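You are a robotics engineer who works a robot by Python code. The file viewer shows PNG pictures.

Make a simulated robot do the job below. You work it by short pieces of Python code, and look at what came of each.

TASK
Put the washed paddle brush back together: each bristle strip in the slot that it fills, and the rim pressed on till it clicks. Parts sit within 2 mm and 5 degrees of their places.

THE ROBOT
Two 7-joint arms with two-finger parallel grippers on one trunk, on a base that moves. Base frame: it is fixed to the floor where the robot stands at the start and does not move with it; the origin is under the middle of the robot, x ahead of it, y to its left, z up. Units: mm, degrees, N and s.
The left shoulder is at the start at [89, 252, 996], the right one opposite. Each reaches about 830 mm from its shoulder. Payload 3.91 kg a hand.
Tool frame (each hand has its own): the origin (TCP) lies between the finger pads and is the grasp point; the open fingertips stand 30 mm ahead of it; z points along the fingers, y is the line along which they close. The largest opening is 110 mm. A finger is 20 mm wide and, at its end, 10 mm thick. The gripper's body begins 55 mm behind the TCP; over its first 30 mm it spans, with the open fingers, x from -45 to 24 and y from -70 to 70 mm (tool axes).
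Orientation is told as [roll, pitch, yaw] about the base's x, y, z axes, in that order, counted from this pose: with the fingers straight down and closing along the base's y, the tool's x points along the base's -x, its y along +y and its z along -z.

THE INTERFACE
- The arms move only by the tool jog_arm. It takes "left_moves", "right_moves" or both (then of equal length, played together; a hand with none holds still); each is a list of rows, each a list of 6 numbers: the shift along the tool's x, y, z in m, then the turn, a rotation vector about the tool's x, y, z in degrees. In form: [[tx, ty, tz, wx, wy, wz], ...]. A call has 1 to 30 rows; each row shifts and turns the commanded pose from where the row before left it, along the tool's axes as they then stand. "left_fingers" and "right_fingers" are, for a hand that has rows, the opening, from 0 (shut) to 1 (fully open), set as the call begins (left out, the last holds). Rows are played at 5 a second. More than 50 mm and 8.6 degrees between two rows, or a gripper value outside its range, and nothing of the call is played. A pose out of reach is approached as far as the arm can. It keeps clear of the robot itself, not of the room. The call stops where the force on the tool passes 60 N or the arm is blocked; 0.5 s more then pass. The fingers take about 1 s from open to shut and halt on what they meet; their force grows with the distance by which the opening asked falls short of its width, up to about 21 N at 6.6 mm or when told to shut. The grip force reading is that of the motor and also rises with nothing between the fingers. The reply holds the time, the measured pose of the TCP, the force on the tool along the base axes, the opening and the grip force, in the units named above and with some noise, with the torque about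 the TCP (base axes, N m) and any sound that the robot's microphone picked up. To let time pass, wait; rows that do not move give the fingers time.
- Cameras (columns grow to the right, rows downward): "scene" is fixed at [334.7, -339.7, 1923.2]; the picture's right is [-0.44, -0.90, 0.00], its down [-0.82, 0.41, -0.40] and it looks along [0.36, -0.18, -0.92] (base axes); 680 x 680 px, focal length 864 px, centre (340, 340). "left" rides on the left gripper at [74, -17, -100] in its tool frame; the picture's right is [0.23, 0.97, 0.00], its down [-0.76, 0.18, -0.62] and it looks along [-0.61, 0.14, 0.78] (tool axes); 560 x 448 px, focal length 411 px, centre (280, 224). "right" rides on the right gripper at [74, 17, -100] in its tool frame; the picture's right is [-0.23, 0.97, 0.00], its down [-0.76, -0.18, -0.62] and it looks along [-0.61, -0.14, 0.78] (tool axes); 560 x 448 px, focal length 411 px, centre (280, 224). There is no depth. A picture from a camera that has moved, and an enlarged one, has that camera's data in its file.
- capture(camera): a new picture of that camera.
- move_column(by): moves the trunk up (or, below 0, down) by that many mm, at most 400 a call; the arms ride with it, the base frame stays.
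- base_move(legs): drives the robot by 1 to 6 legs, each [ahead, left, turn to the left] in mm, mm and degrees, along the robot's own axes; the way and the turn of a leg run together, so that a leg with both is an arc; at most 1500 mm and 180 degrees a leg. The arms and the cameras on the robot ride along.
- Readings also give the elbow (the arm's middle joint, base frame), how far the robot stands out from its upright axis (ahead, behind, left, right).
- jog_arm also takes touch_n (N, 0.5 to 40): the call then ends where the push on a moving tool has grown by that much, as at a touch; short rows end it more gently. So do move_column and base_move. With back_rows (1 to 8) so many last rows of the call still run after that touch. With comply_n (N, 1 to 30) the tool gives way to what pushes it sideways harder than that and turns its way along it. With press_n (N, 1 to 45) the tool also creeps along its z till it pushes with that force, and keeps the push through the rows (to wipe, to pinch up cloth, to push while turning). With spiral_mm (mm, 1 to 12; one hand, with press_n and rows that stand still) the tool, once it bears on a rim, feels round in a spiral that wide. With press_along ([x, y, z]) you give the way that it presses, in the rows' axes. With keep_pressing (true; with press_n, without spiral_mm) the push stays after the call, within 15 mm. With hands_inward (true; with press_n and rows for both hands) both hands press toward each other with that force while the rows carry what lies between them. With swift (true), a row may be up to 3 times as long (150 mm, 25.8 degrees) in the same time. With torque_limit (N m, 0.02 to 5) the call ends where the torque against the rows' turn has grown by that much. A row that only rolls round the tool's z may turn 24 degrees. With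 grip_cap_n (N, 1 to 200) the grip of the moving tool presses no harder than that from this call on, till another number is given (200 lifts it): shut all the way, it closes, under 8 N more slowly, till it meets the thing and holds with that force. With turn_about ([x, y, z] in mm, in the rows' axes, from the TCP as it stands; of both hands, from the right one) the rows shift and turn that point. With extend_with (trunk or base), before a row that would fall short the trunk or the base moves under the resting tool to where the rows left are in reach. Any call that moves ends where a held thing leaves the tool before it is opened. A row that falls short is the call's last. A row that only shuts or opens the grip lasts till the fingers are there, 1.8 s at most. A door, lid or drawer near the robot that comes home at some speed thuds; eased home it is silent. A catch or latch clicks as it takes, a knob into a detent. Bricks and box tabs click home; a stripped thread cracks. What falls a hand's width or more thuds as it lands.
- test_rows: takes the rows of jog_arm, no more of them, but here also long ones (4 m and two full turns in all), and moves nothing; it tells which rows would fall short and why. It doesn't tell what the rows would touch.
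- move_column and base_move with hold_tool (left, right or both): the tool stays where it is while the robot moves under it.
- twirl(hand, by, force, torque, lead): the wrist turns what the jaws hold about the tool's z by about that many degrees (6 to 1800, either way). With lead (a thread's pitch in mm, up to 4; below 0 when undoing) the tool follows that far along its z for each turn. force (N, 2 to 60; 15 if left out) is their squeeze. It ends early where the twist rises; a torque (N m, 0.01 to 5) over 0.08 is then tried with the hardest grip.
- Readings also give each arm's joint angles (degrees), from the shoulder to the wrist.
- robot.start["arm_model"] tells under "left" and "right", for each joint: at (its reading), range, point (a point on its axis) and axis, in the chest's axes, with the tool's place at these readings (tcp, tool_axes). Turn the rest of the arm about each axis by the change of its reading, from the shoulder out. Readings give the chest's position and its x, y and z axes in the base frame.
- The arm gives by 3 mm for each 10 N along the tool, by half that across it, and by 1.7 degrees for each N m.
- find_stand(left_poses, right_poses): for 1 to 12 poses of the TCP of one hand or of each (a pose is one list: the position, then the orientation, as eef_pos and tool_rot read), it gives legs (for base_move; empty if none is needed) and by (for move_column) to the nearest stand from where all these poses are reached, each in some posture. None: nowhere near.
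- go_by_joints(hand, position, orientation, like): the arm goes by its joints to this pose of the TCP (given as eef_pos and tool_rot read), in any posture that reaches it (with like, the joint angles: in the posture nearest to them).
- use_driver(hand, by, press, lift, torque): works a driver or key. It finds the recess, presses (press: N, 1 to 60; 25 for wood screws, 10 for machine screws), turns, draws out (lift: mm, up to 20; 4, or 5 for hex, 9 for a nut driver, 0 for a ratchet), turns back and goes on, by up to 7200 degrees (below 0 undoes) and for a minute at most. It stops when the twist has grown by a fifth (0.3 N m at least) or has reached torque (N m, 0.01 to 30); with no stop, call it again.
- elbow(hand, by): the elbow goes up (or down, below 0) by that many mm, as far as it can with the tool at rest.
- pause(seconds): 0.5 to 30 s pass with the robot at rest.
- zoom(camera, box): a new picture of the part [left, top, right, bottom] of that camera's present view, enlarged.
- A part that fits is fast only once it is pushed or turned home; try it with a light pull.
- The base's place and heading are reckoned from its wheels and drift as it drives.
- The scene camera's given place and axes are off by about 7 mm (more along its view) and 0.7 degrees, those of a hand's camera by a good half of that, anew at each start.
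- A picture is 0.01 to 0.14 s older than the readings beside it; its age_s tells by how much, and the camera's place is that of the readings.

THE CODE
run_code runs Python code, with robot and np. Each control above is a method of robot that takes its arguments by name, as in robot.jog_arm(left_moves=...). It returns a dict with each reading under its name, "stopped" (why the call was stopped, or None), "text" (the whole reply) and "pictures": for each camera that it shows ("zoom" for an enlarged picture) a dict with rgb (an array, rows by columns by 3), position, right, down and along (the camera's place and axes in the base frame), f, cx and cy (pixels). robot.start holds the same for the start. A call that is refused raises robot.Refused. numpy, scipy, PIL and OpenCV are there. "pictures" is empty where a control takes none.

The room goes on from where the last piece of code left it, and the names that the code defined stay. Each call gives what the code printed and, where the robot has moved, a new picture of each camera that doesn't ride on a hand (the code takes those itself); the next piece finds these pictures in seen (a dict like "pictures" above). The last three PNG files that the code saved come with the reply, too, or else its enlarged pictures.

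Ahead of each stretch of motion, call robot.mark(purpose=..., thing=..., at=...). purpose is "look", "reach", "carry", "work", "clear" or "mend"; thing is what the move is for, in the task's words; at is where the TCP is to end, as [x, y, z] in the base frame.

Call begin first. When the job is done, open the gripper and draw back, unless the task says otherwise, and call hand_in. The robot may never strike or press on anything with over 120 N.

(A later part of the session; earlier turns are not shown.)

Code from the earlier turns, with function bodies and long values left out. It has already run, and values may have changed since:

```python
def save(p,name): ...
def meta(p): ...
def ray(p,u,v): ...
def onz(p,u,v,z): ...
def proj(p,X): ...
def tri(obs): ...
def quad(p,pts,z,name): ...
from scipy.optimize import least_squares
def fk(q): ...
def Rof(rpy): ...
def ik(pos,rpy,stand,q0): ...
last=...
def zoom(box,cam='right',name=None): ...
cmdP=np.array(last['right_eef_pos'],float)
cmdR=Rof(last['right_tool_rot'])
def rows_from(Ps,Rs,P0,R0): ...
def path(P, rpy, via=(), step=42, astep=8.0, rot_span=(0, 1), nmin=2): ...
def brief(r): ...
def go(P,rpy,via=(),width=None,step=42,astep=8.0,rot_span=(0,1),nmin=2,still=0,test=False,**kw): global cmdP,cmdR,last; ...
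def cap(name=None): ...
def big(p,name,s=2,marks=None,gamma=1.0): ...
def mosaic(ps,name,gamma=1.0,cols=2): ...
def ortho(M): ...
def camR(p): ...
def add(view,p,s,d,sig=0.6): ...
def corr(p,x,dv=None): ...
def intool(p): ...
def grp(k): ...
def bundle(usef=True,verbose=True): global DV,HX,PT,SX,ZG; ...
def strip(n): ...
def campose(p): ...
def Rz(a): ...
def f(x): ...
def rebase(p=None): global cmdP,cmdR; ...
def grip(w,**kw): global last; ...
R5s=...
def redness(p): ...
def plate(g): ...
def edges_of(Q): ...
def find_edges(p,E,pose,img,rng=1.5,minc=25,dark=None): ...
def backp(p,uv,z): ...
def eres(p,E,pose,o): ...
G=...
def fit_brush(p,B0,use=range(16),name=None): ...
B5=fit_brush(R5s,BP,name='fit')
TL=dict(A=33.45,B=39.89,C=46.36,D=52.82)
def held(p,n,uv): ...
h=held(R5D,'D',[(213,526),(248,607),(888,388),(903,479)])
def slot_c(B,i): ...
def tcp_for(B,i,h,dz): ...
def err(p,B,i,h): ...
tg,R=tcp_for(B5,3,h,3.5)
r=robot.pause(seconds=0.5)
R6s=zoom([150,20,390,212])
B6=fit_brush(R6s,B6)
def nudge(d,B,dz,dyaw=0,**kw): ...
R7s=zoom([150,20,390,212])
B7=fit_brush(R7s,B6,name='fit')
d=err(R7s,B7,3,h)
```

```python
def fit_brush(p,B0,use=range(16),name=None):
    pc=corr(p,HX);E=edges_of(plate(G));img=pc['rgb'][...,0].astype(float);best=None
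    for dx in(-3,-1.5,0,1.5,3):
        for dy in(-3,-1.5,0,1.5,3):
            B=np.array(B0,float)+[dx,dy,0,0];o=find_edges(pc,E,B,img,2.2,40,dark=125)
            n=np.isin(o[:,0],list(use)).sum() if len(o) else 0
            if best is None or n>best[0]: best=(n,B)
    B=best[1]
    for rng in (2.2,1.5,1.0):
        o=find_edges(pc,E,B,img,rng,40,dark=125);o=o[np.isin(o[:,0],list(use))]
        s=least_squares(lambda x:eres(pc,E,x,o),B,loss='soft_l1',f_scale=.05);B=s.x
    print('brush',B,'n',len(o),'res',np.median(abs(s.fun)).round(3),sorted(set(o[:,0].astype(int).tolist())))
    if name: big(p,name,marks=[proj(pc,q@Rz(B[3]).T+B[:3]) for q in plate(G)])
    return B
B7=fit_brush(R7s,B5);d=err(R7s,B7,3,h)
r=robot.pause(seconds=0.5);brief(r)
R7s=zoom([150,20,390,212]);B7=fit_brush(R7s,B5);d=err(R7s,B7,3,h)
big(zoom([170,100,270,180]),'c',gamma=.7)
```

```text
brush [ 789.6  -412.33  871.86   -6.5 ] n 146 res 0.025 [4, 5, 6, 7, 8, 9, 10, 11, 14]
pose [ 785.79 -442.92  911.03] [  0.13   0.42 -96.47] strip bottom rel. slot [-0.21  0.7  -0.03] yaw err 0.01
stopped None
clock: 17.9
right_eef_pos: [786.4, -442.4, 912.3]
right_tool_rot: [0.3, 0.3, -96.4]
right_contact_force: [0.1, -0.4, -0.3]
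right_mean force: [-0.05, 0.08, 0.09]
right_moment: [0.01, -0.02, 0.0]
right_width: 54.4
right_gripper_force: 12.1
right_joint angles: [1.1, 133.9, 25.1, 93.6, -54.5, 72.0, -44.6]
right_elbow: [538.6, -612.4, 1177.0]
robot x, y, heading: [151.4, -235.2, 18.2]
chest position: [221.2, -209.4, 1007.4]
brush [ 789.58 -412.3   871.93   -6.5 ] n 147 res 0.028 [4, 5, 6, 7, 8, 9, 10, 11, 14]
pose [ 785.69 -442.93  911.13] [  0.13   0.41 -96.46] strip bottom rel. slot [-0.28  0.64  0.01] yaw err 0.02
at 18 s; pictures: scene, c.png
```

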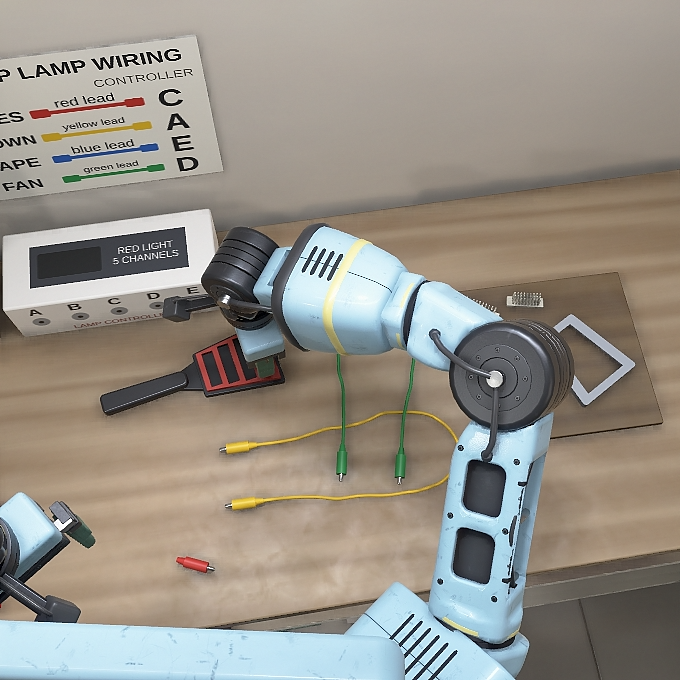

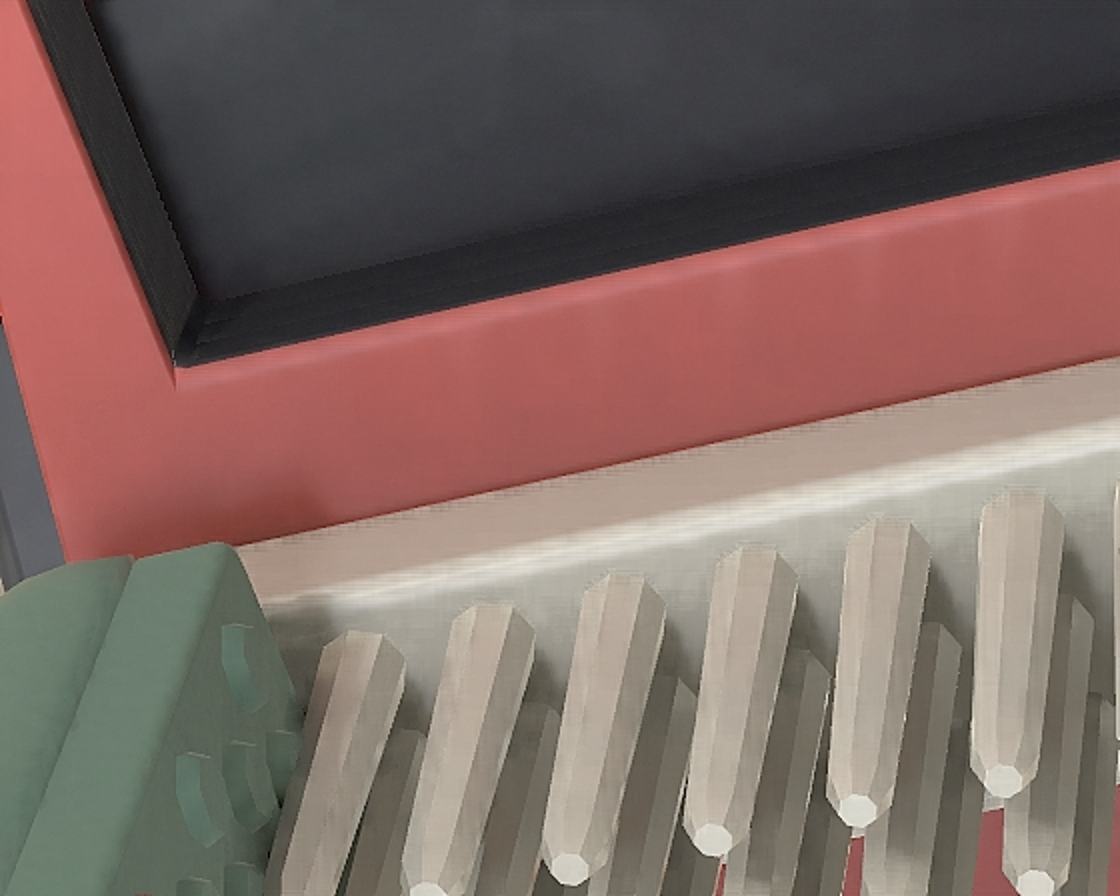

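```python
def rel(steps,width=None,**kw):
    # steps: base-frame shifts in mm
    global cmdP,cmdR,last
    rows=[[float(x) for x in np.r_[cmdR.T@np.array(s,float)/1000,0,0,0]] for s in steps]
    if width is not None: kw['right_fingers']=width/110
    last=robot.jog_arm(right_moves=rows,**kw)
    cmdP=np.array(last['right_eef_pos'],float) if (last['stopped'] or 'press_n' in kw) else cmdP+np.sum(steps,0)
    brief(last);return last
v=-(Rz(B7[3])@[d[0]*.7,d[1]*.8,0])
rel([v]+[[0,0,-1]]*7,touch_n=3)
R8s=zoom([150,20,390,212]);B8=fit_brush(R8s,B5,name='fit');d=err(R8s,B8,3,h)
```

```text
stopped None
clock: 19.7
right_eef_pos: [784.7, -444.8, 907.1]
right_tool_rot: [0.3, 0.4, -96.4]
right_contact_force: [0.4, 0.0, 3.5]
right_moment: [-0.01, 0.08, -0.02]
right_width: 54.4
right_gripper_force: 12.1
right_joint angles: [0.9, 133.6, 24.8, 94.0, -54.9, 71.4, -44.5]
right_elbow: [539.4, -615.3, 1176.5]
right joints allow a turn about the tool's z of: [220.0, -130.0]
robot x, y, heading: [151.4, -235.2, 18.2]
chest position: [221.8, -208.3, 1008.4]
Traceback (most recent call last):
  File "code31", line 12, in <module>
    R8s=zoom([150,20,390,212]);B8=fit_brush(R8s,B5,name='fit');d=err(R8s,B8,3,h)
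                                  ~~~~~~~~~^^^^^^^^^^^^^^^^^^^
  File "code30", line 11, in fit_brush
    o=find_edges(pc,E,B,img,rng,40,dark=125);o=o[np.isin(o[:,0],list(use))]
                                                         ~^^^^^
IndexError: too many indices for array: array is 1-dimensional, but 2 were indexed
at 20 s; pictures: scene, 093_zoom.png
```

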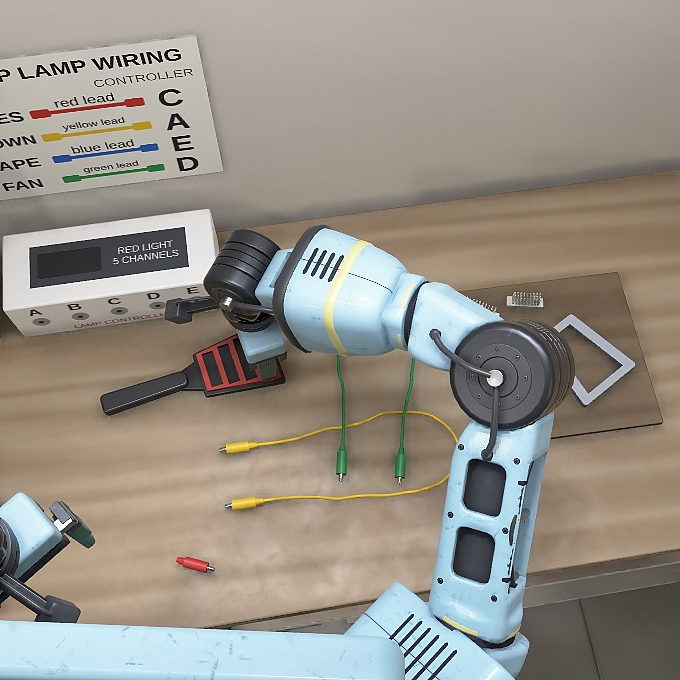

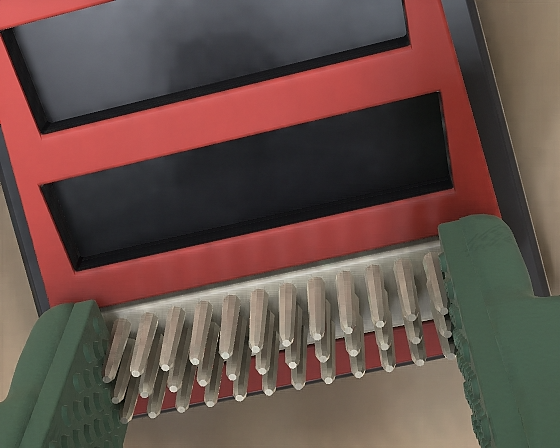

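```python
def fit_brush(p,B0,use=range(16),name=None):
    pc=corr(p,HX);E=edges_of(plate(G));img=pc['rgb'][...,0].astype(float);best=None;B0=np.array(B0,float)
    for dx in(-4.5,-3,-1.5,0,1.5,3,4.5):
        for dy in(-4.5,-3,-1.5,0,1.5,3,4.5):
            B=B0+[dx,dy,0,0];o=find_edges(pc,E,B,img,2.0,40,dark=125)
            n=np.isin(o[:,0],list(use)).sum() if len(o) else 0
            if best is None or n>best[0]: best=(n,B)
    B=best[1]
    for rng in (2.0,1.5,1.0):
        o=find_edges(pc,E,B,img,rng,40,dark=125);o=o[np.isin(o[:,0],list(use))];Bi=B.copy()
        s=least_squares(lambda x:np.r_[eres(pc,E,Bi+x,o),x*.01],np.zeros(4))
        s=least_squares(lambda x:np.r_[eres(pc,E,Bi+x,o),x*.01],s.x,loss='soft_l1',f_scale=.05);B=Bi+s.x
    print('brush',B,'n',len(o),'res',np.median(abs(s.fun)).round(3),sorted(set(o[:,0].astype(int).tolist())))
    if name: big(p,name,marks=[proj(pc,q@Rz(B[3]).T+B[:3]) for q in plate(G)])
    return B
B8=fit_brush(R8s,B5,name='fit');d=err(R8s,B8,3,h)
```

```text
brush [ 787.71 -411.25  871.65   -6.5 ] n 117 res 0.028 [4, 6, 8, 10, 12, 14]
pose [ 788.32 -443.44  905.66] [  0.1    0.47 -96.4 ] strip bottom rel. slot [ 4.34 -0.35 -5.19] yaw err 0.07
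at 20 s; pictures: fit.png
```

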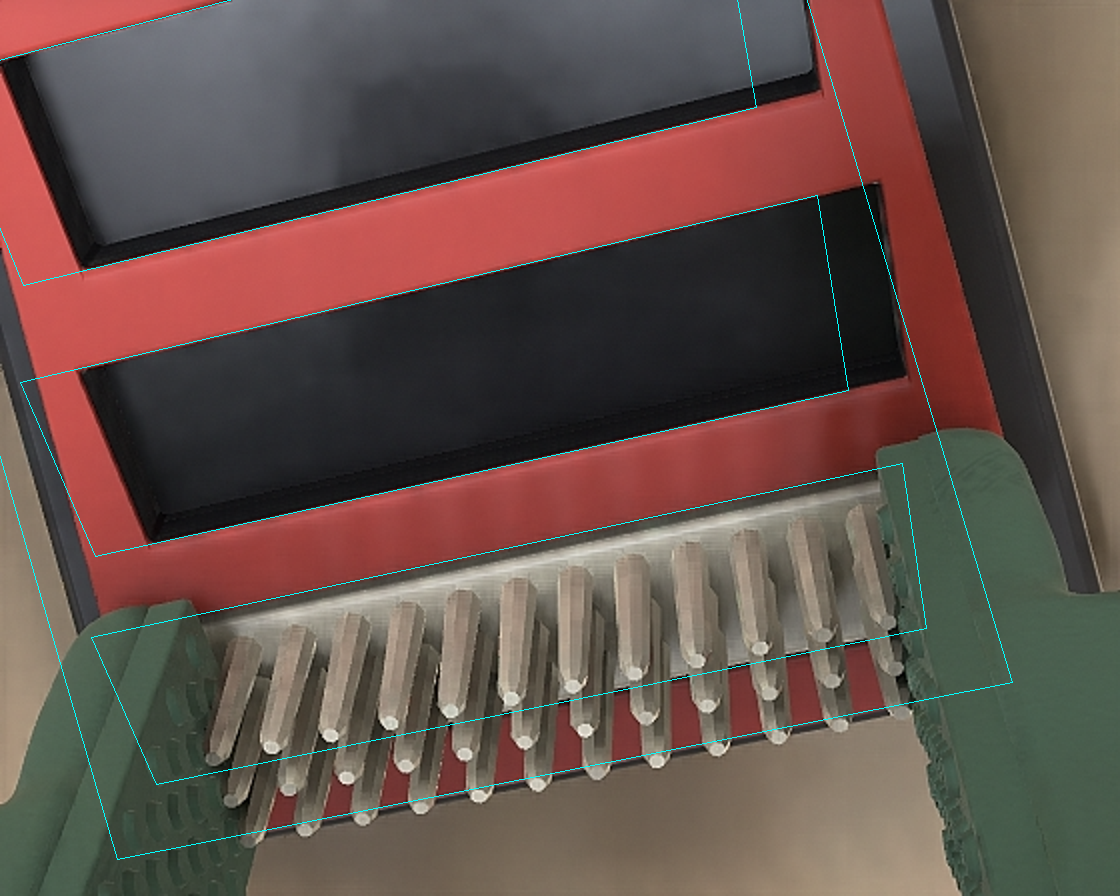

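```python
def fit_brush(p,B0,use=range(16),name=None):
    pc=corr(p,HX);E=edges_of(plate(G));img=pc['rgb'][...,0].astype(float);B=np.array(B0,float);use=list(use)
    lng=[j for j in use if abs((E[j][1]-E[j][0])[1])<1e-6];ends=[j for j in use if j not in lng]
    def ed(B,rng,js):
        o=find_edges(pc,E,B,img,rng,35,dark=125).reshape(-1,3);return o[np.isin(o[:,0],js)]
    def ls(B,o):
        f=lambda x:np.r_[eres(pc,E,B+x,o),x*.01]
        s=least_squares(f,least_squares(f,np.zeros(4)).x,loss='soft_l1',f_scale=.05);return B+s.x,s
    B=max((B+[0,dy,0,0] for dy in np.arange(-4,4.1,.8)),key=lambda b:len(ed(b,1.8,lng)))
    B=max((B+np.r_[Rz(B[3])@[dx,0,0],0] for dx in np.arange(-5,5.1,.5)),key=lambda b:len(ed(b,1.5,ends)))
    for rng in (1.8,1.5,1.0):
        o=ed(B,rng,use);B,s=ls(B,o)
    print('brush',B,'n',len(o),'res',np.median(abs(s.fun)).round(3),sorted(set(o[:,0].astype(int).tolist())))
    if name: big(p,name,marks=[proj(pc,q@Rz(B[3]).T+B[:3]) for q in plate(G)])
    return B
B8=fit_brush(R8s,B5);d=err(R8s,B8,3,h)
robot.mark(purpose='work',thing='longest bristle strip',at=[786,-443,906])
rel([[0,0,-.8],[0,0,-.8],[0,0,0],[0,0,0]])
R8s=zoom([150,20,390,212]);B8=fit_brush(R8s,B5);d=err(R8s,B8,3,h)
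```

```text
brush [ 792.33 -411.73  871.79   -6.49] n 147 res 0.028 [4, 5, 6, 7, 8, 9, 10, 11, 12, 14]
pose [ 788.32 -443.44  905.66] [  0.1    0.47 -96.4 ] strip bottom rel. slot [-0.32 -0.4  -5.32] yaw err 0.06
stopped None
clock: 20.6
right_eef_pos: [784.7, -444.8, 907.0]
right_tool_rot: [0.2, 0.3, -96.4]
right_contact_force: [0.3, -0.9, 7.6]
right_mean force: [-0.02, -0.25, 5.52]
right_moment: [-0.02, 0.15, -0.03]
right_width: 54.4
right_gripper_force: 11.7
right_joint angles: [0.7, 133.7, 24.8, 93.9, -54.8, 71.5, -44.6]
right_elbow: [540.0, -614.5, 1178.3]
right joints allow a turn about the tool's z of: [220.0, -130.0]
robot x, y, heading: [151.4, -235.2, 18.2]
chest position: [221.5, -208.3, 1008.4]
brush [ 792.35 -411.77  871.75   -6.5 ] n 145 res 0.028 [4, 5, 6, 7, 8, 9, 10, 11, 12, 14]
pose [ 788.37 -443.38  905.5 ] [  0.01   0.39 -96.38] strip bottom rel. slot [-0.34 -0.36 -5.45] yaw err 0.09
at 21 s; pictures: scene, 096_zoom.png
```

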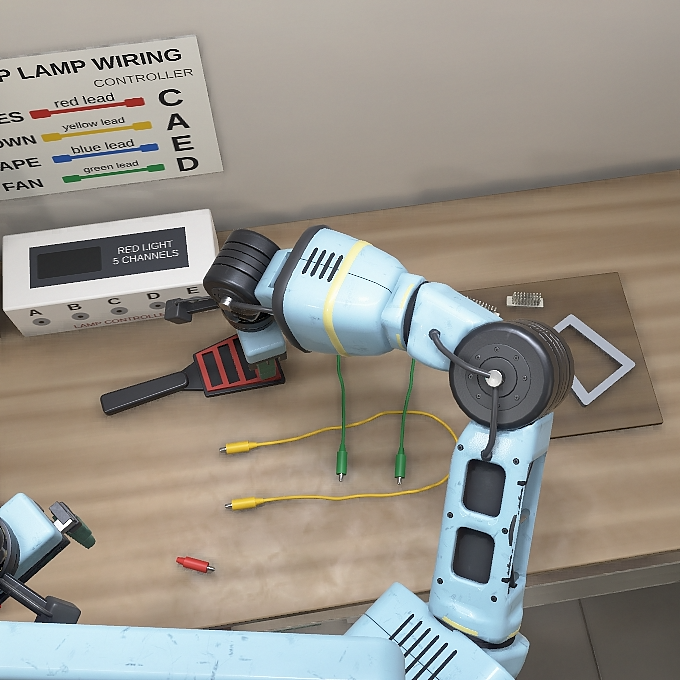

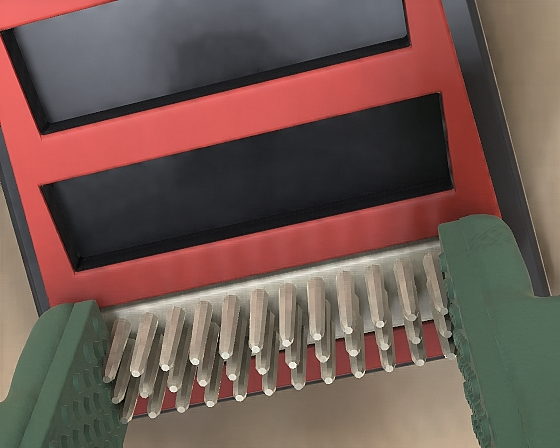

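```python
robot.mark(purpose='clear',thing='longest bristle strip',at=[786,-443,908])
rel([[0,0,2],[0,0,0],[0,0,0]],width=64)
assert last['right_width']>62
R9=zoom([150,20,390,212]);big(R9,'R9')
def rebase():
    global cmdP,cmdR
    P,e=campose(cap());cmdP=(P+last['right_eef_pos']+np.array([0,0,-1.2]))/2;cmdR=Rof((e+last['right_tool_rot'])/2);print('base',cmdP)
def reach(n,thing,w):
    rebase();c,a,_,_=strip(n);tg=np.array([c[0],c[1],907.3])
    via=[cmdP+[0,0,70],cmdP+[0,0,70],tg+[0,0,70],tg+[0,0,70]]
    t=go(tg,[0,0,a-90],via=via,rot_span=(.1,.88),step=36,test=True)
    assert 'every row' in t['text']
    robot.mark(purpose='reach',thing=thing,at=np.round(tg).tolist())
    go(tg,[0,0,a-90],via=via,rot_span=(.1,.88),step=36,width=w)
rebase();c,a,_,_=strip('C');tg=np.array([c[0],c[1],907.3])
rows,_,_=path(tg,[0,0,a-90],[cmdP+[0,0,70],cmdP+[0,0,70],tg+[0,0,70],tg+[0,0,70]],36,rot_span=(.1,.88));print(np.array(rows)*[1000,1000,1000,1,1,1])
```

```text
stopped None
clock: 21.4
right_eef_pos: [786.2, -444.3, 904.7]
right_tool_rot: [0.1, 0.3, -96.4]
right_contact_force: [-0.3, -0.6, 0.4]
right_mean force: [0.11, -0.02, 0.06]
right_moment: [-0.02, -0.01, 0.01]
right_width: 64.2
right_gripper_force: 0.0
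right_joint angles: [0.8, 133.7, 24.8, 94.0, -54.8, 71.4, -44.5]
right_elbow: [540.0, -614.5, 1178.3]
right joints allow a turn about the tool's z of: [220.0, -130.0]
robot x, y, heading: [151.4, -235.2, 18.2]
chest position: [221.8, -208.3, 1008.3]
base [ 786.02 -443.95  904.67]
[[ -0.07  -0.07 -12.22   0.     0.    -0.  ]
 [ -5.41  -3.84 -24.7    0.     0.     0.  ]
 [-24.58 -17.34 -18.01   0.01  -0.03   2.13]
 [-29.31 -19.06  -7.06   0.01  -0.03   2.22]
 [-30.51 -18.2   -3.53   0.01  -0.03   2.22]
 [-31.31 -17.06  -1.72   0.01  -0.03   2.22]
 [-31.99 -15.85  -0.4    0.01  -0.03   2.22]
 [-32.57 -14.59   0.92   0.01  -0.03   2.22]
 [-33.02 -13.28   2.73   0.01  -0.03   2.22]
 [-33.06 -11.83   6.26   0.01  -0.03   2.22]
 [-29.04  -9.14  17.36   0.01  -0.02   1.63]
 [ -6.57  -1.86  24.63   0.     0.     0.  ]
 [ -0.16  -0.04  12.22   0.     0.     0.  ]]
at 21 s; pictures: scene, R9.png
```

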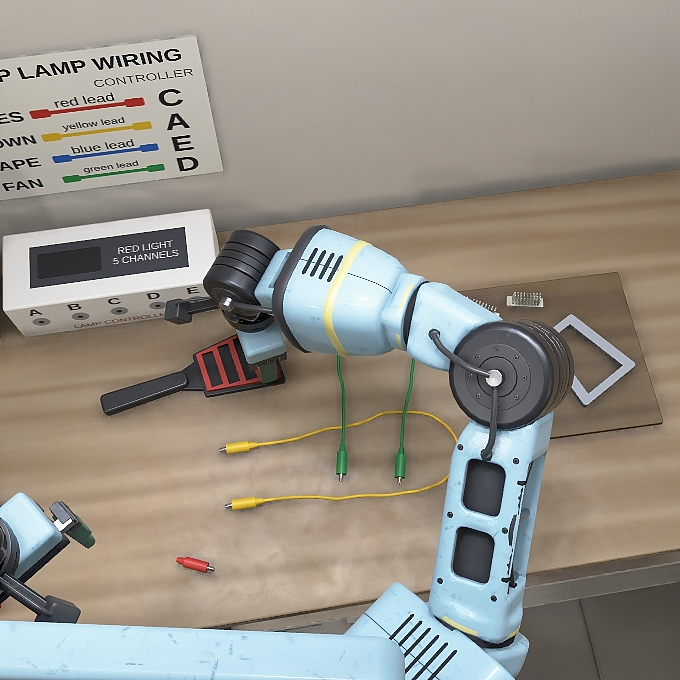

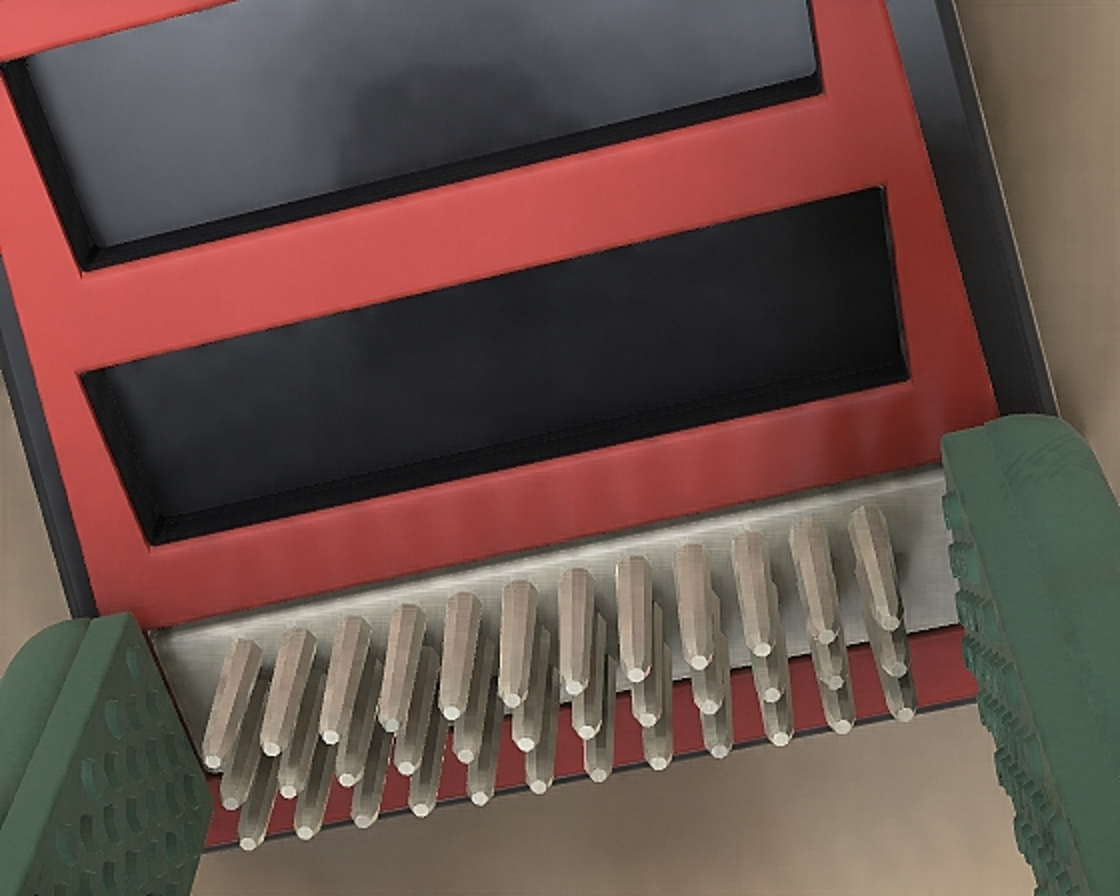

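```python
NB=dict(A=9,B=10,C=11,D=12)
def tips_model(n):
    return np.array([[x,y,0] for x in(4.01,0,-4.01) for y in np.linspace(-TL[n]/2,TL[n]/2,NB[n])])
def reach(n,thing,w):
    rebase();c,a,_,_=strip(n);tg=np.array([c[0],c[1],907.5])
    via=[cmdP+[0,0,80],cmdP+[0,0,80],tg+[0,0,80],tg+[0,0,80]]
    t=go(tg,[0,0,a-90],via=via,rot_span=(.1,.86),step=34,test=True)
    assert 'every row' in t['text']
    robot.mark(purpose='reach',thing=thing,at=np.round(tg).tolist())
    go(tg,[0,0,a-90],via=via,rot_span=(.1,.86),step=34,width=w,still=1)
    p=zoom([150,70,390,262]);big(p,'h');print(campose(p));return p
p=reach('C','second longest bristle strip',None)
ZB=zoom([170,295,300,425],'scene','ZB')
```

```text
base [ 786.02 -443.95  904.67]
15 every row is in reach
cmd [ 571.68 -685.3   907.5 ]
stopped None
clock: 24.7
right_eef_pos: [570.7, -684.5, 909.5]
right_tool_rot: [-0.1, -0.2, -115.5]
right_contact_force: [1.3, -0.5, -0.9]
right_moment: [0.03, 0.01, 0.01]
right_width: 64.2
right_gripper_force: 0.0
right_joint angles: [89.8, 127.5, -53.8, 121.2, -68.9, 84.5, -46.8]
right_elbow: [270.4, -749.1, 1120.3]
right joints allow a turn about the tool's z of: [230.0, -130.0]
robot x, y, heading: [151.4, -235.2, 18.2]
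chest position: [221.9, -208.4, 1008.3]
(array([ 571.03, -684.45,  908.17]), array([  -0.29,   -0.29, -115.58]))
at 25 s; pictures: scene, h.png, ZB.png
```

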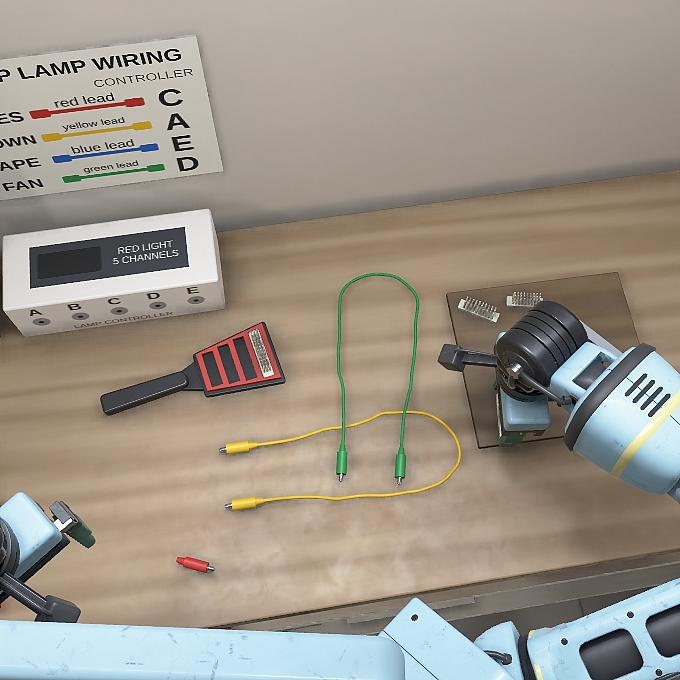

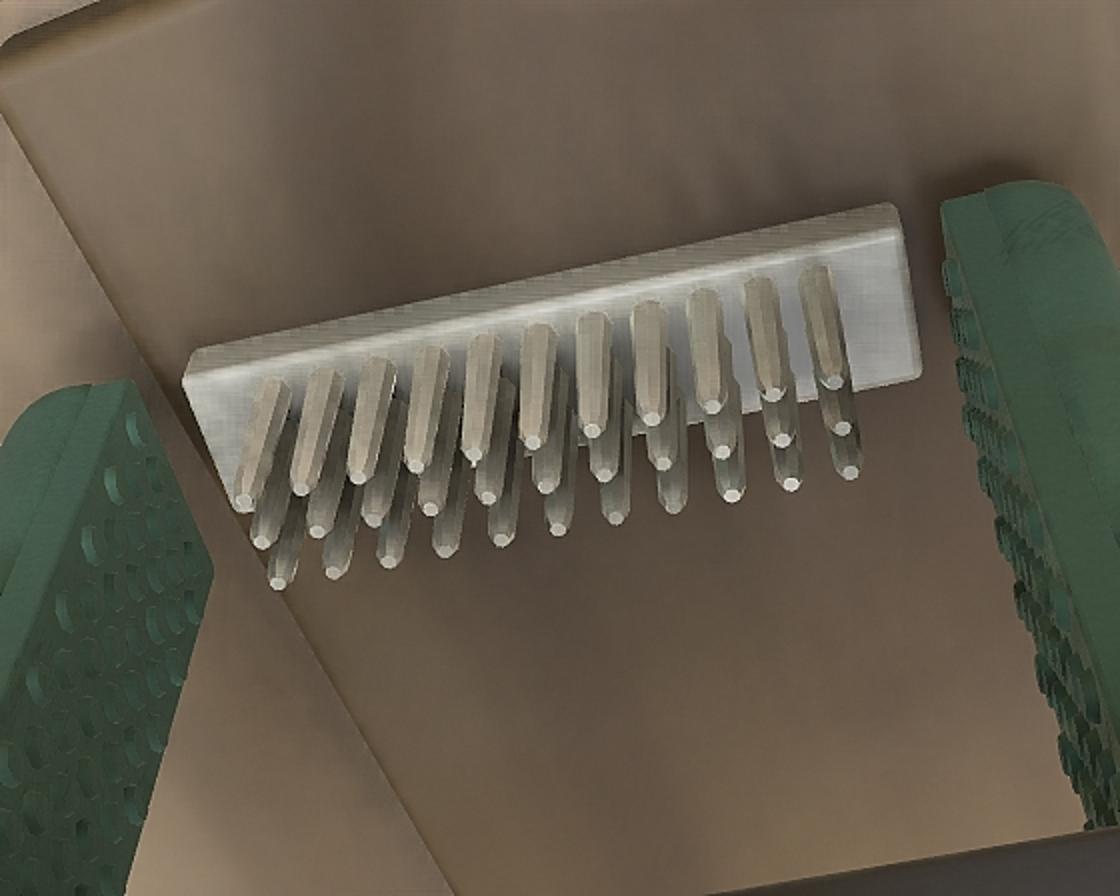

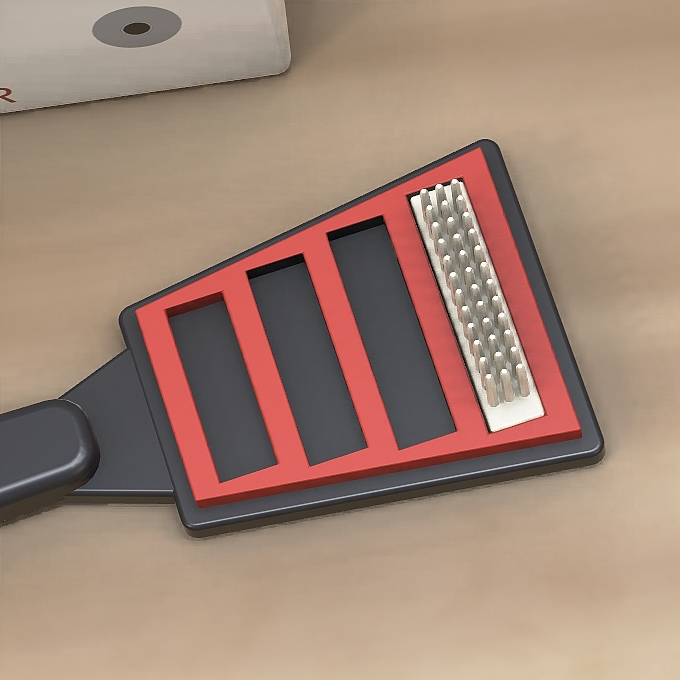

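```python
h=held(p,'C',[(244,501),(278,583),(833,382),(850,472)])
assert abs(h[0])<3 and 15<h[2]<22
grip(0);assert 44<last['right_width']<51
BT=np.array([791.0,-411.9,871.8,-6.5])
def carry(i,h,thing,dz=12):
    rebase();tg,R=tcp_for(BT,i,h*[1,0,1,0],dz)
    via=[cmdP+[0,0,80],cmdP+[0,0,80],tg+[0,0,70],tg+[0,0,70]]
    t=go(tg,R,via=via,rot_span=(.1,.86),step=34,test=True);assert 'every row' in t['text']
    robot.mark(purpose='carry',thing=thing,at=np.round(tg-[0,0,dz+5]).tolist())
    go(tg,R,via=via,rot_span=(.1,.86),step=34,still=2)
    p=zoom([150,70,390,262]);big(p,'h');return p
p=carry(2,h,'second longest bristle strip')
ps=zoom([150,10,390,202]);B=fit_brush(ps,BT,use=range(12),name='fit')
```

```text
held [-1.09 -0.61 18.24  0.22] [ 0.1  -0.2  -0.04  0.28  0.25 -0.16 -0.31  0.09]
stopped None
clock: 25.4
right_eef_pos: [570.6, -684.4, 909.5]
right_tool_rot: [-0.1, -0.2, -115.5]
right_contact_force: [0.6, -0.7, 0.5]
right_mean force: [-0.11, -0.04, 0.02]
right_moment: [0.01, 0.06, -0.02]
right_width: 47.9
right_gripper_force: 9.5
right_joint angles: [89.8, 127.5, -53.8, 121.2, -68.9, 84.5, -46.8]
right_elbow: [270.4, -749.1, 1120.3]
right joints allow a turn about the tool's z of: [230.0, -130.0]
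robot x, y, heading: [151.4, -235.2, 18.2]
chest position: [221.8, -208.3, 1008.3]
base [ 570.81 -684.38  908.24]
15 every row is in reach
cmd [ 789.88 -421.75  924.44]
stopped None
clock: 28.9
right_eef_pos: [790.6, -421.6, 926.7]
right_tool_rot: [0.3, 0.2, -96.7]
right_contact_force: [-0.6, 0.0, -0.2]
right_mean force: [0.66, -0.09, -0.61]
right_moment: [0.01, -0.01, 0.02]
right_width: 48.1
right_gripper_force: 12.3
right_joint angles: [-1.0, 135.6, 30.0, 91.1, -54.3, 75.1, -42.6]
right_elbow: [544.8, -601.6, 1179.5]
right joints allow a turn about the tool's z of: [220.0, -130.0]
robot x, y, heading: [151.4, -235.2, 18.2]
chest position: [221.3, -209.8, 1007.6]
brush [ 790.55 -412.91  871.87   -6.6 ] n 176 res 0.035 [0, 1, 2, 3, 4, 5, 6, 7, 8, 9, 10, 11]
at 29 s; pictures: scene, h.png, fit.png
```

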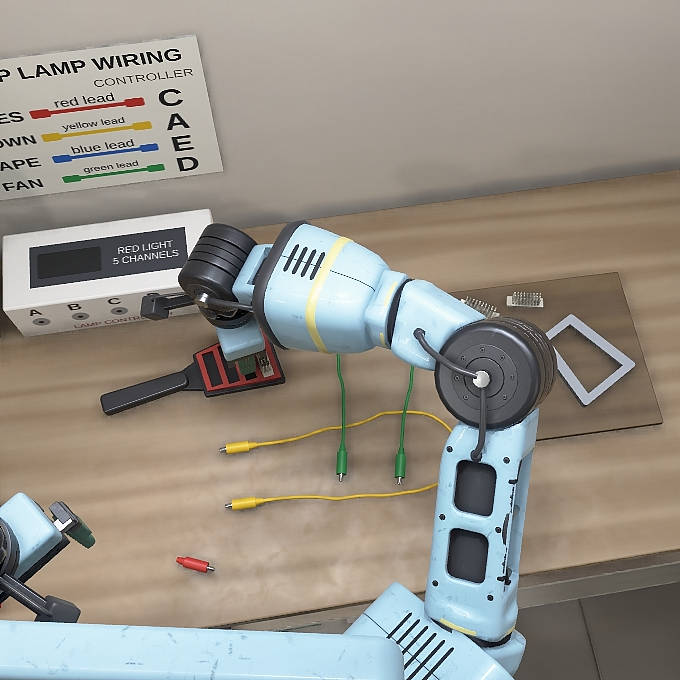

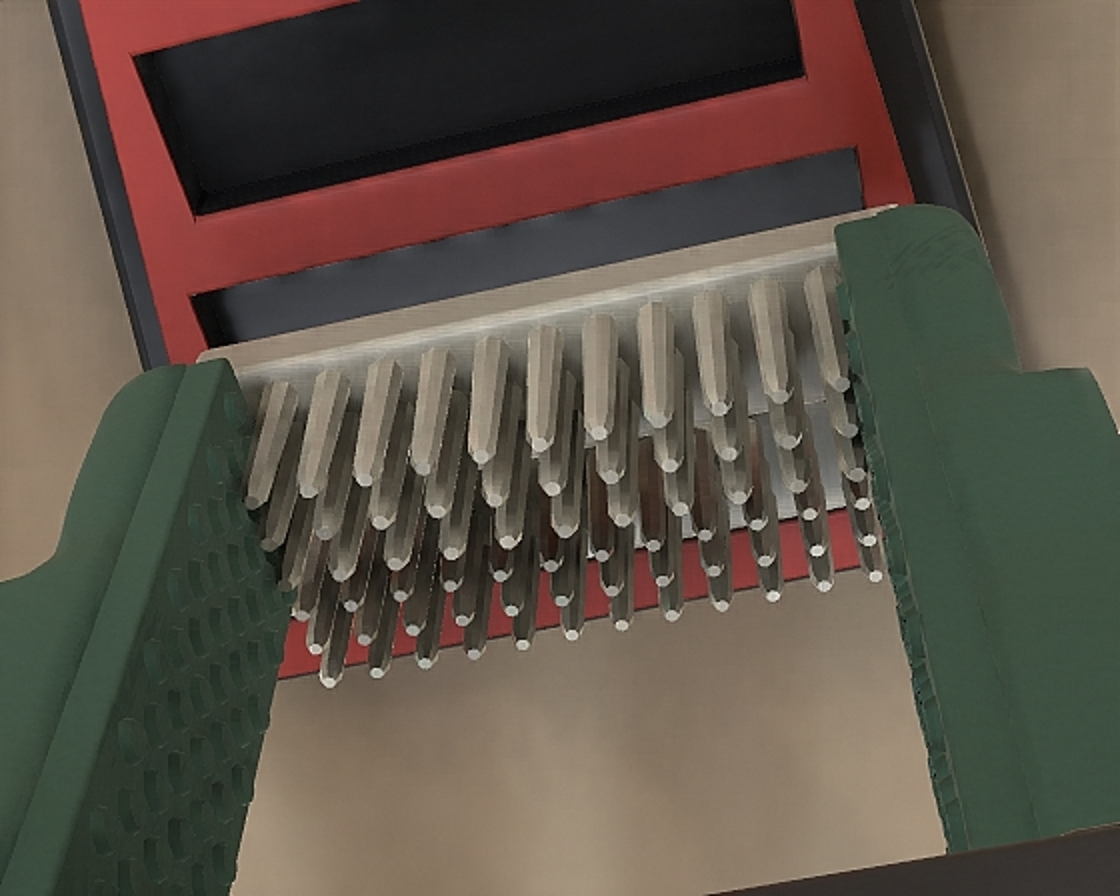

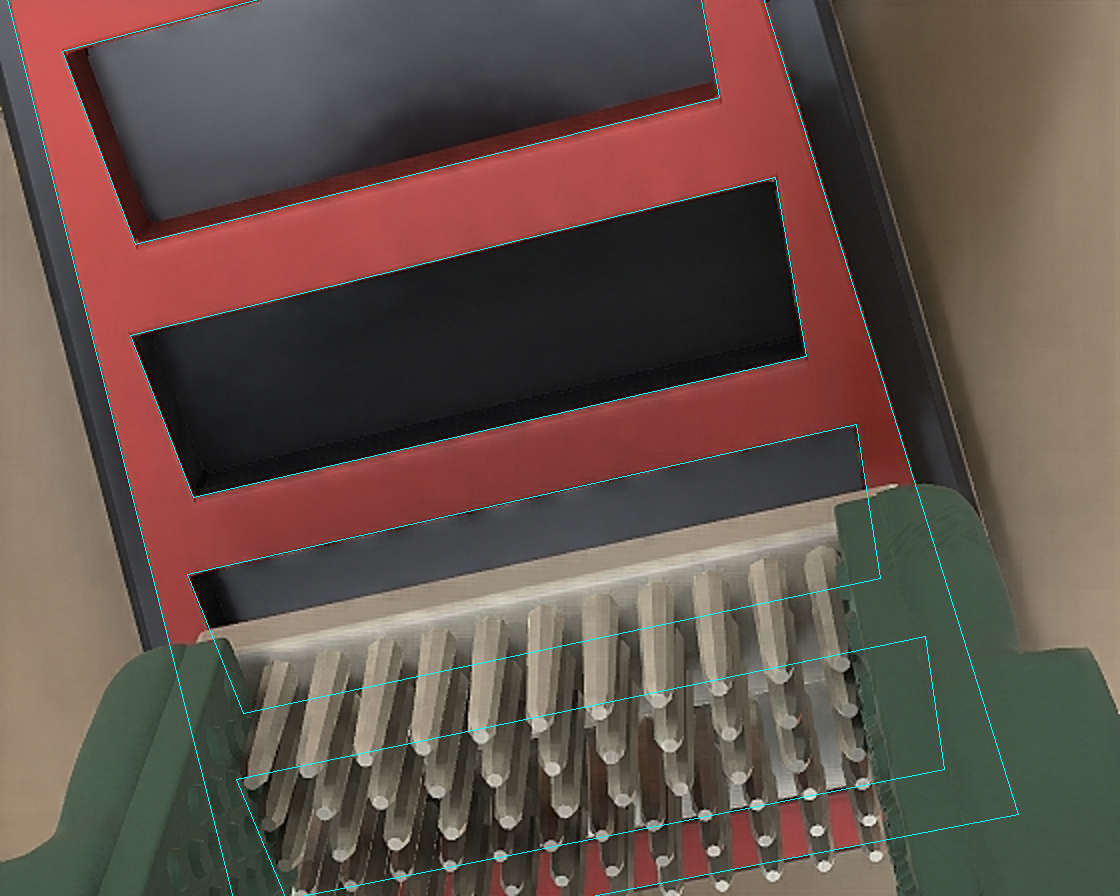

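```python
h=held(p,'C',[(254,503),(287,585),(842,384),(857,474)])
d=err(ps,B,2,h)
def approach(ps,B,i,h,dz,use):
    d=err(ps,B,i,h);e=campose(ps)[1];ye=e[2]+90-h[3]-B[3]
    assert np.abs(d[:2]).max()<4.5 and abs(ye)<3
    nudge(d,B,dz-d[2],dyaw=-ye if abs(ye)>.15 else 0,step=4,still=2)
    ps=zoom([150,10,390,202]);B=fit_brush(ps,BT,use=use,name='fit');d=err(ps,B,i,h)
    return ps,B,d
ps,B,d=approach(ps,B,2,h,2.5,range(12))
```

```text
held [-1.59 -0.04 18.54  0.2 ] [-0.07 -0.18  0.11  0.14 -0.16 -0.01  0.14  0.06]
pose [ 792.16 -422.22  925.74] [  0.12   0.02 -96.65] strip bottom rel. slot [ 2.72  0.36 12.93] yaw err -0.25
pose [ 792.16 -422.22  925.74] [  0.12   0.02 -96.65] strip bottom rel. slot [ 2.72  0.36 12.93] yaw err -0.25
cmd [ 787.13 -421.8   914.01]
stopped None
clock: 30.0
right_eef_pos: [788.2, -422.8, 917.7]
right_tool_rot: [0.3, 0.1, -96.7]
right_contact_force: [0.4, -0.9, 0.8]
right_mean force: [0.2, -0.41, -0.23]
right_moment: [-0.01, -0.01, -0.04]
right_width: 48.1
right_gripper_force: 12.4
right_joint angles: [-1.1, 135.0, 29.3, 92.7, -55.1, 73.7, -41.9]
right_elbow: [544.8, -603.1, 1174.2]
right joints allow a turn about the tool's z of: [220.0, -130.0]
robot x, y, heading: [151.4, -235.2, 18.2]
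chest position: [221.3, -209.8, 1007.6]
brush [ 790.58 -412.46  873.61   -6.49] n 174 res 0.033 [0, 1, 2, 3, 4, 5, 6, 7, 8, 9, 10, 11]
pose [ 788.54 -423.45  917.41] [  0.19   0.1  -96.54] strip bottom rel. slot [-0.69 -1.66  2.86] yaw err -0.25
at 30 s; pictures: scene, fit.png
```

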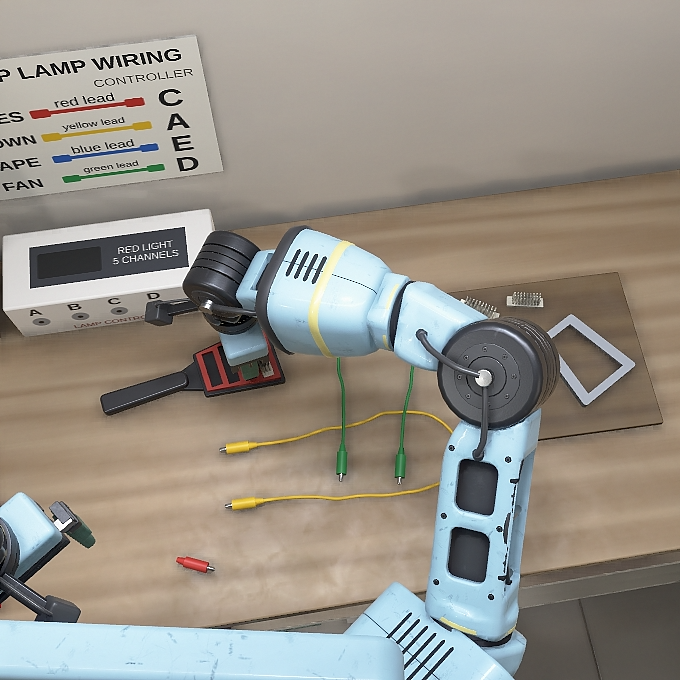

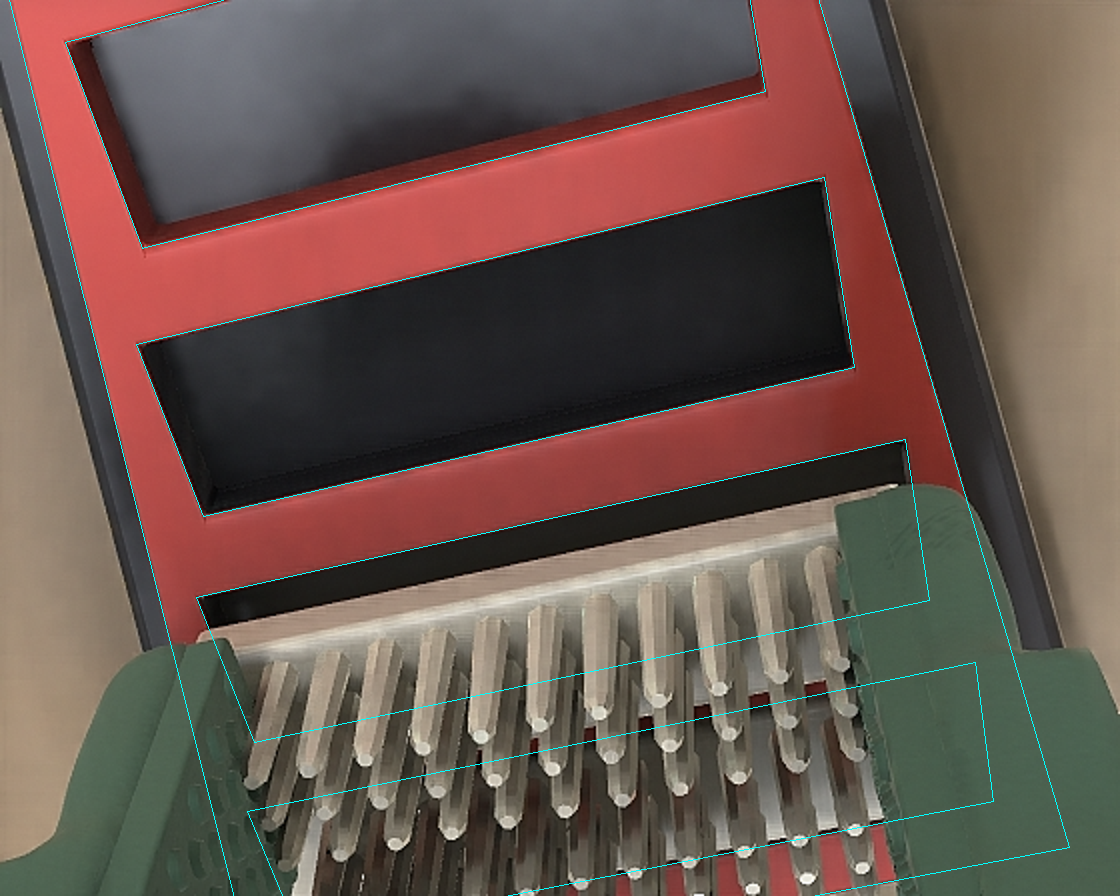

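```python
def insert(B,d,i,h,use):
    v=-(Rz(B[3])@[d[0],d[1],0]);D=d[2]+5.3+1.8;n=int(np.ceil(D/1.2))
    rel([v]+[[0,0,-D/n]]*n,touch_n=4)
    ps=zoom([150,10,390,202]);B=fit_brush(ps,BT,use=use,name='fit');d=err(ps,B,i,h)
    return ps,B,d
ps,B,d=insert(B,d,2,h,range(8))
```

```text
stopped None
clock: 32.3
right_eef_pos: [789.8, -420.8, 907.0]
right_tool_rot: [0.3, 0.1, -96.7]
right_contact_force: [0.2, -0.2, 2.1]
right_moment: [-0.01, 0.09, 0.04]
right_width: 48.1
right_gripper_force: 12.1
right_joint angles: [-2.2, 135.2, 29.3, 92.8, -55.3, 72.5, -41.7]
right_elbow: [548.7, -602.0, 1173.0]
right joints allow a turn about the tool's z of: [220.0, -130.0]
robot x, y, heading: [151.4, -235.2, 18.2]
chest position: [221.3, -209.8, 1007.6]
brush [ 791.92 -410.19  872.75   -6.77] n 141 res 0.033 [0, 1, 2, 3, 4, 5, 6, 7]
pose [ 790.92 -419.85  907.65] [  0.2    0.07 -96.63] strip bottom rel. slot [ 0.26 -0.25 -6.04] yaw err -0.06
at 32 s; pictures: scene, fit.png
```

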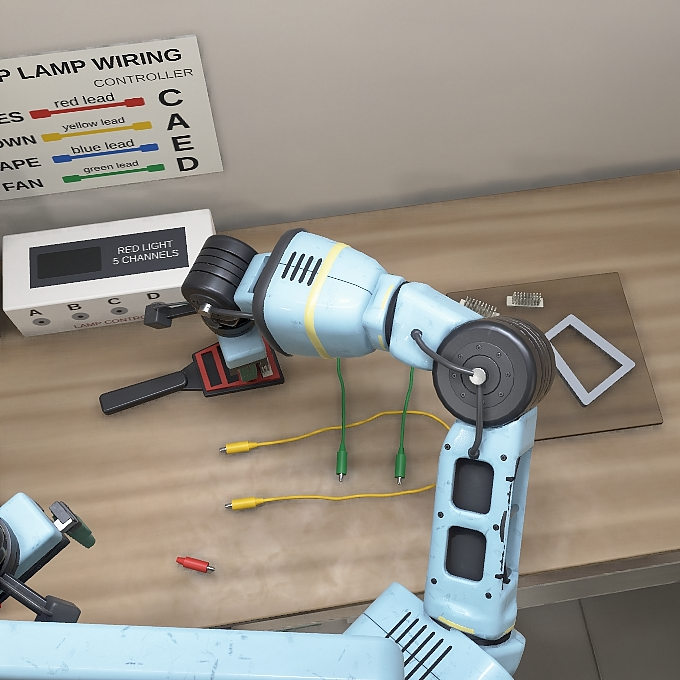

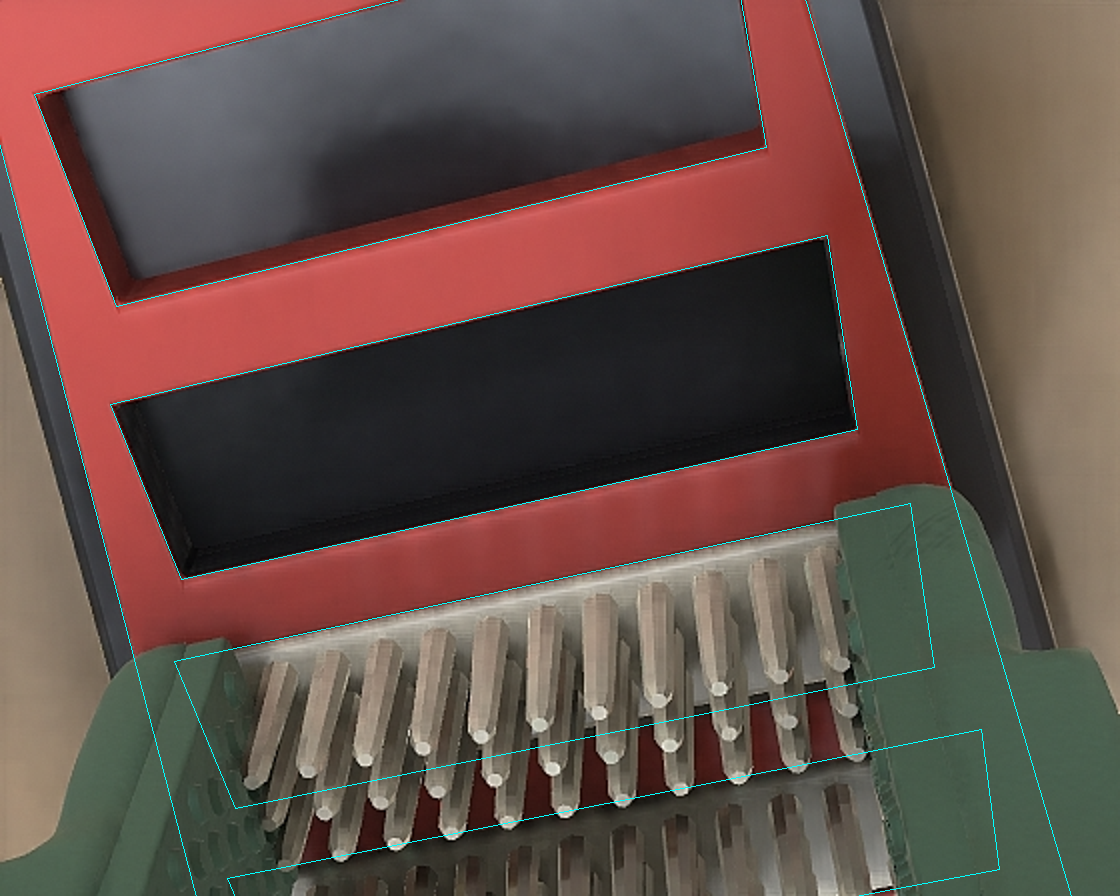

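```python
robot.mark(purpose='clear',thing='second longest bristle strip',at=[790,-421,908])
rel([[0,0,1],[0,0,0],[0,0,0]],width=58)
assert last['right_width']>56
p=reach('B','second shortest bristle strip',None)
ZB=zoom([170,295,300,425],'scene','ZB')
pf=cap('pf')
```

```text
stopped None
clock: 33.0
right_eef_pos: [790.3, -421.8, 907.9]
right_tool_rot: [0.3, 0.1, -96.7]
right_contact_force: [0.2, 0.6, -0.1]
right_mean force: [-0.04, -0.1, -0.03]
right_moment: [0.0, -0.03, -0.01]
right_width: 58.0
right_gripper_force: 0.1
right_joint angles: [-2.1, 135.1, 29.2, 92.9, -55.4, 72.6, -41.7]
right_elbow: [550.1, -603.7, 1171.9]
right joints allow a turn about the tool's z of: [220.0, -130.0]
robot x, y, heading: [151.4, -235.2, 18.2]
chest position: [221.3, -209.8, 1007.6]
base [ 790.05 -421.97  906.9 ]
14 every row is in reach
cmd [ 715.2  -731.44  907.5 ]
stopped None
clock: 36.3
right_eef_pos: [716.7, -731.9, 905.6]
right_tool_rot: [-0.1, 0.0, -50.4]
right_contact_force: [0.7, -1.1, 0.5]
right_moment: [0.0, -0.01, 0.0]
right_width: 58.0
right_gripper_force: 0.0
right_joint angles: [65.2, 103.6, -26.0, 87.7, -78.3, 94.4, -119.7]
right_elbow: [409.6, -757.3, 1065.6]
right joints allow a turn about the tool's z of: [330.0, -50.0]
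robot x, y, heading: [151.4, -235.2, 18.2]
chest position: [221.1, -208.6, 1008.0]
(array([ 715.24, -731.54,  905.85]), array([ -0.08,  -0.1 , -50.34]))
at 36 s; pictures: scene, h.png, ZB.png, pf.png
```

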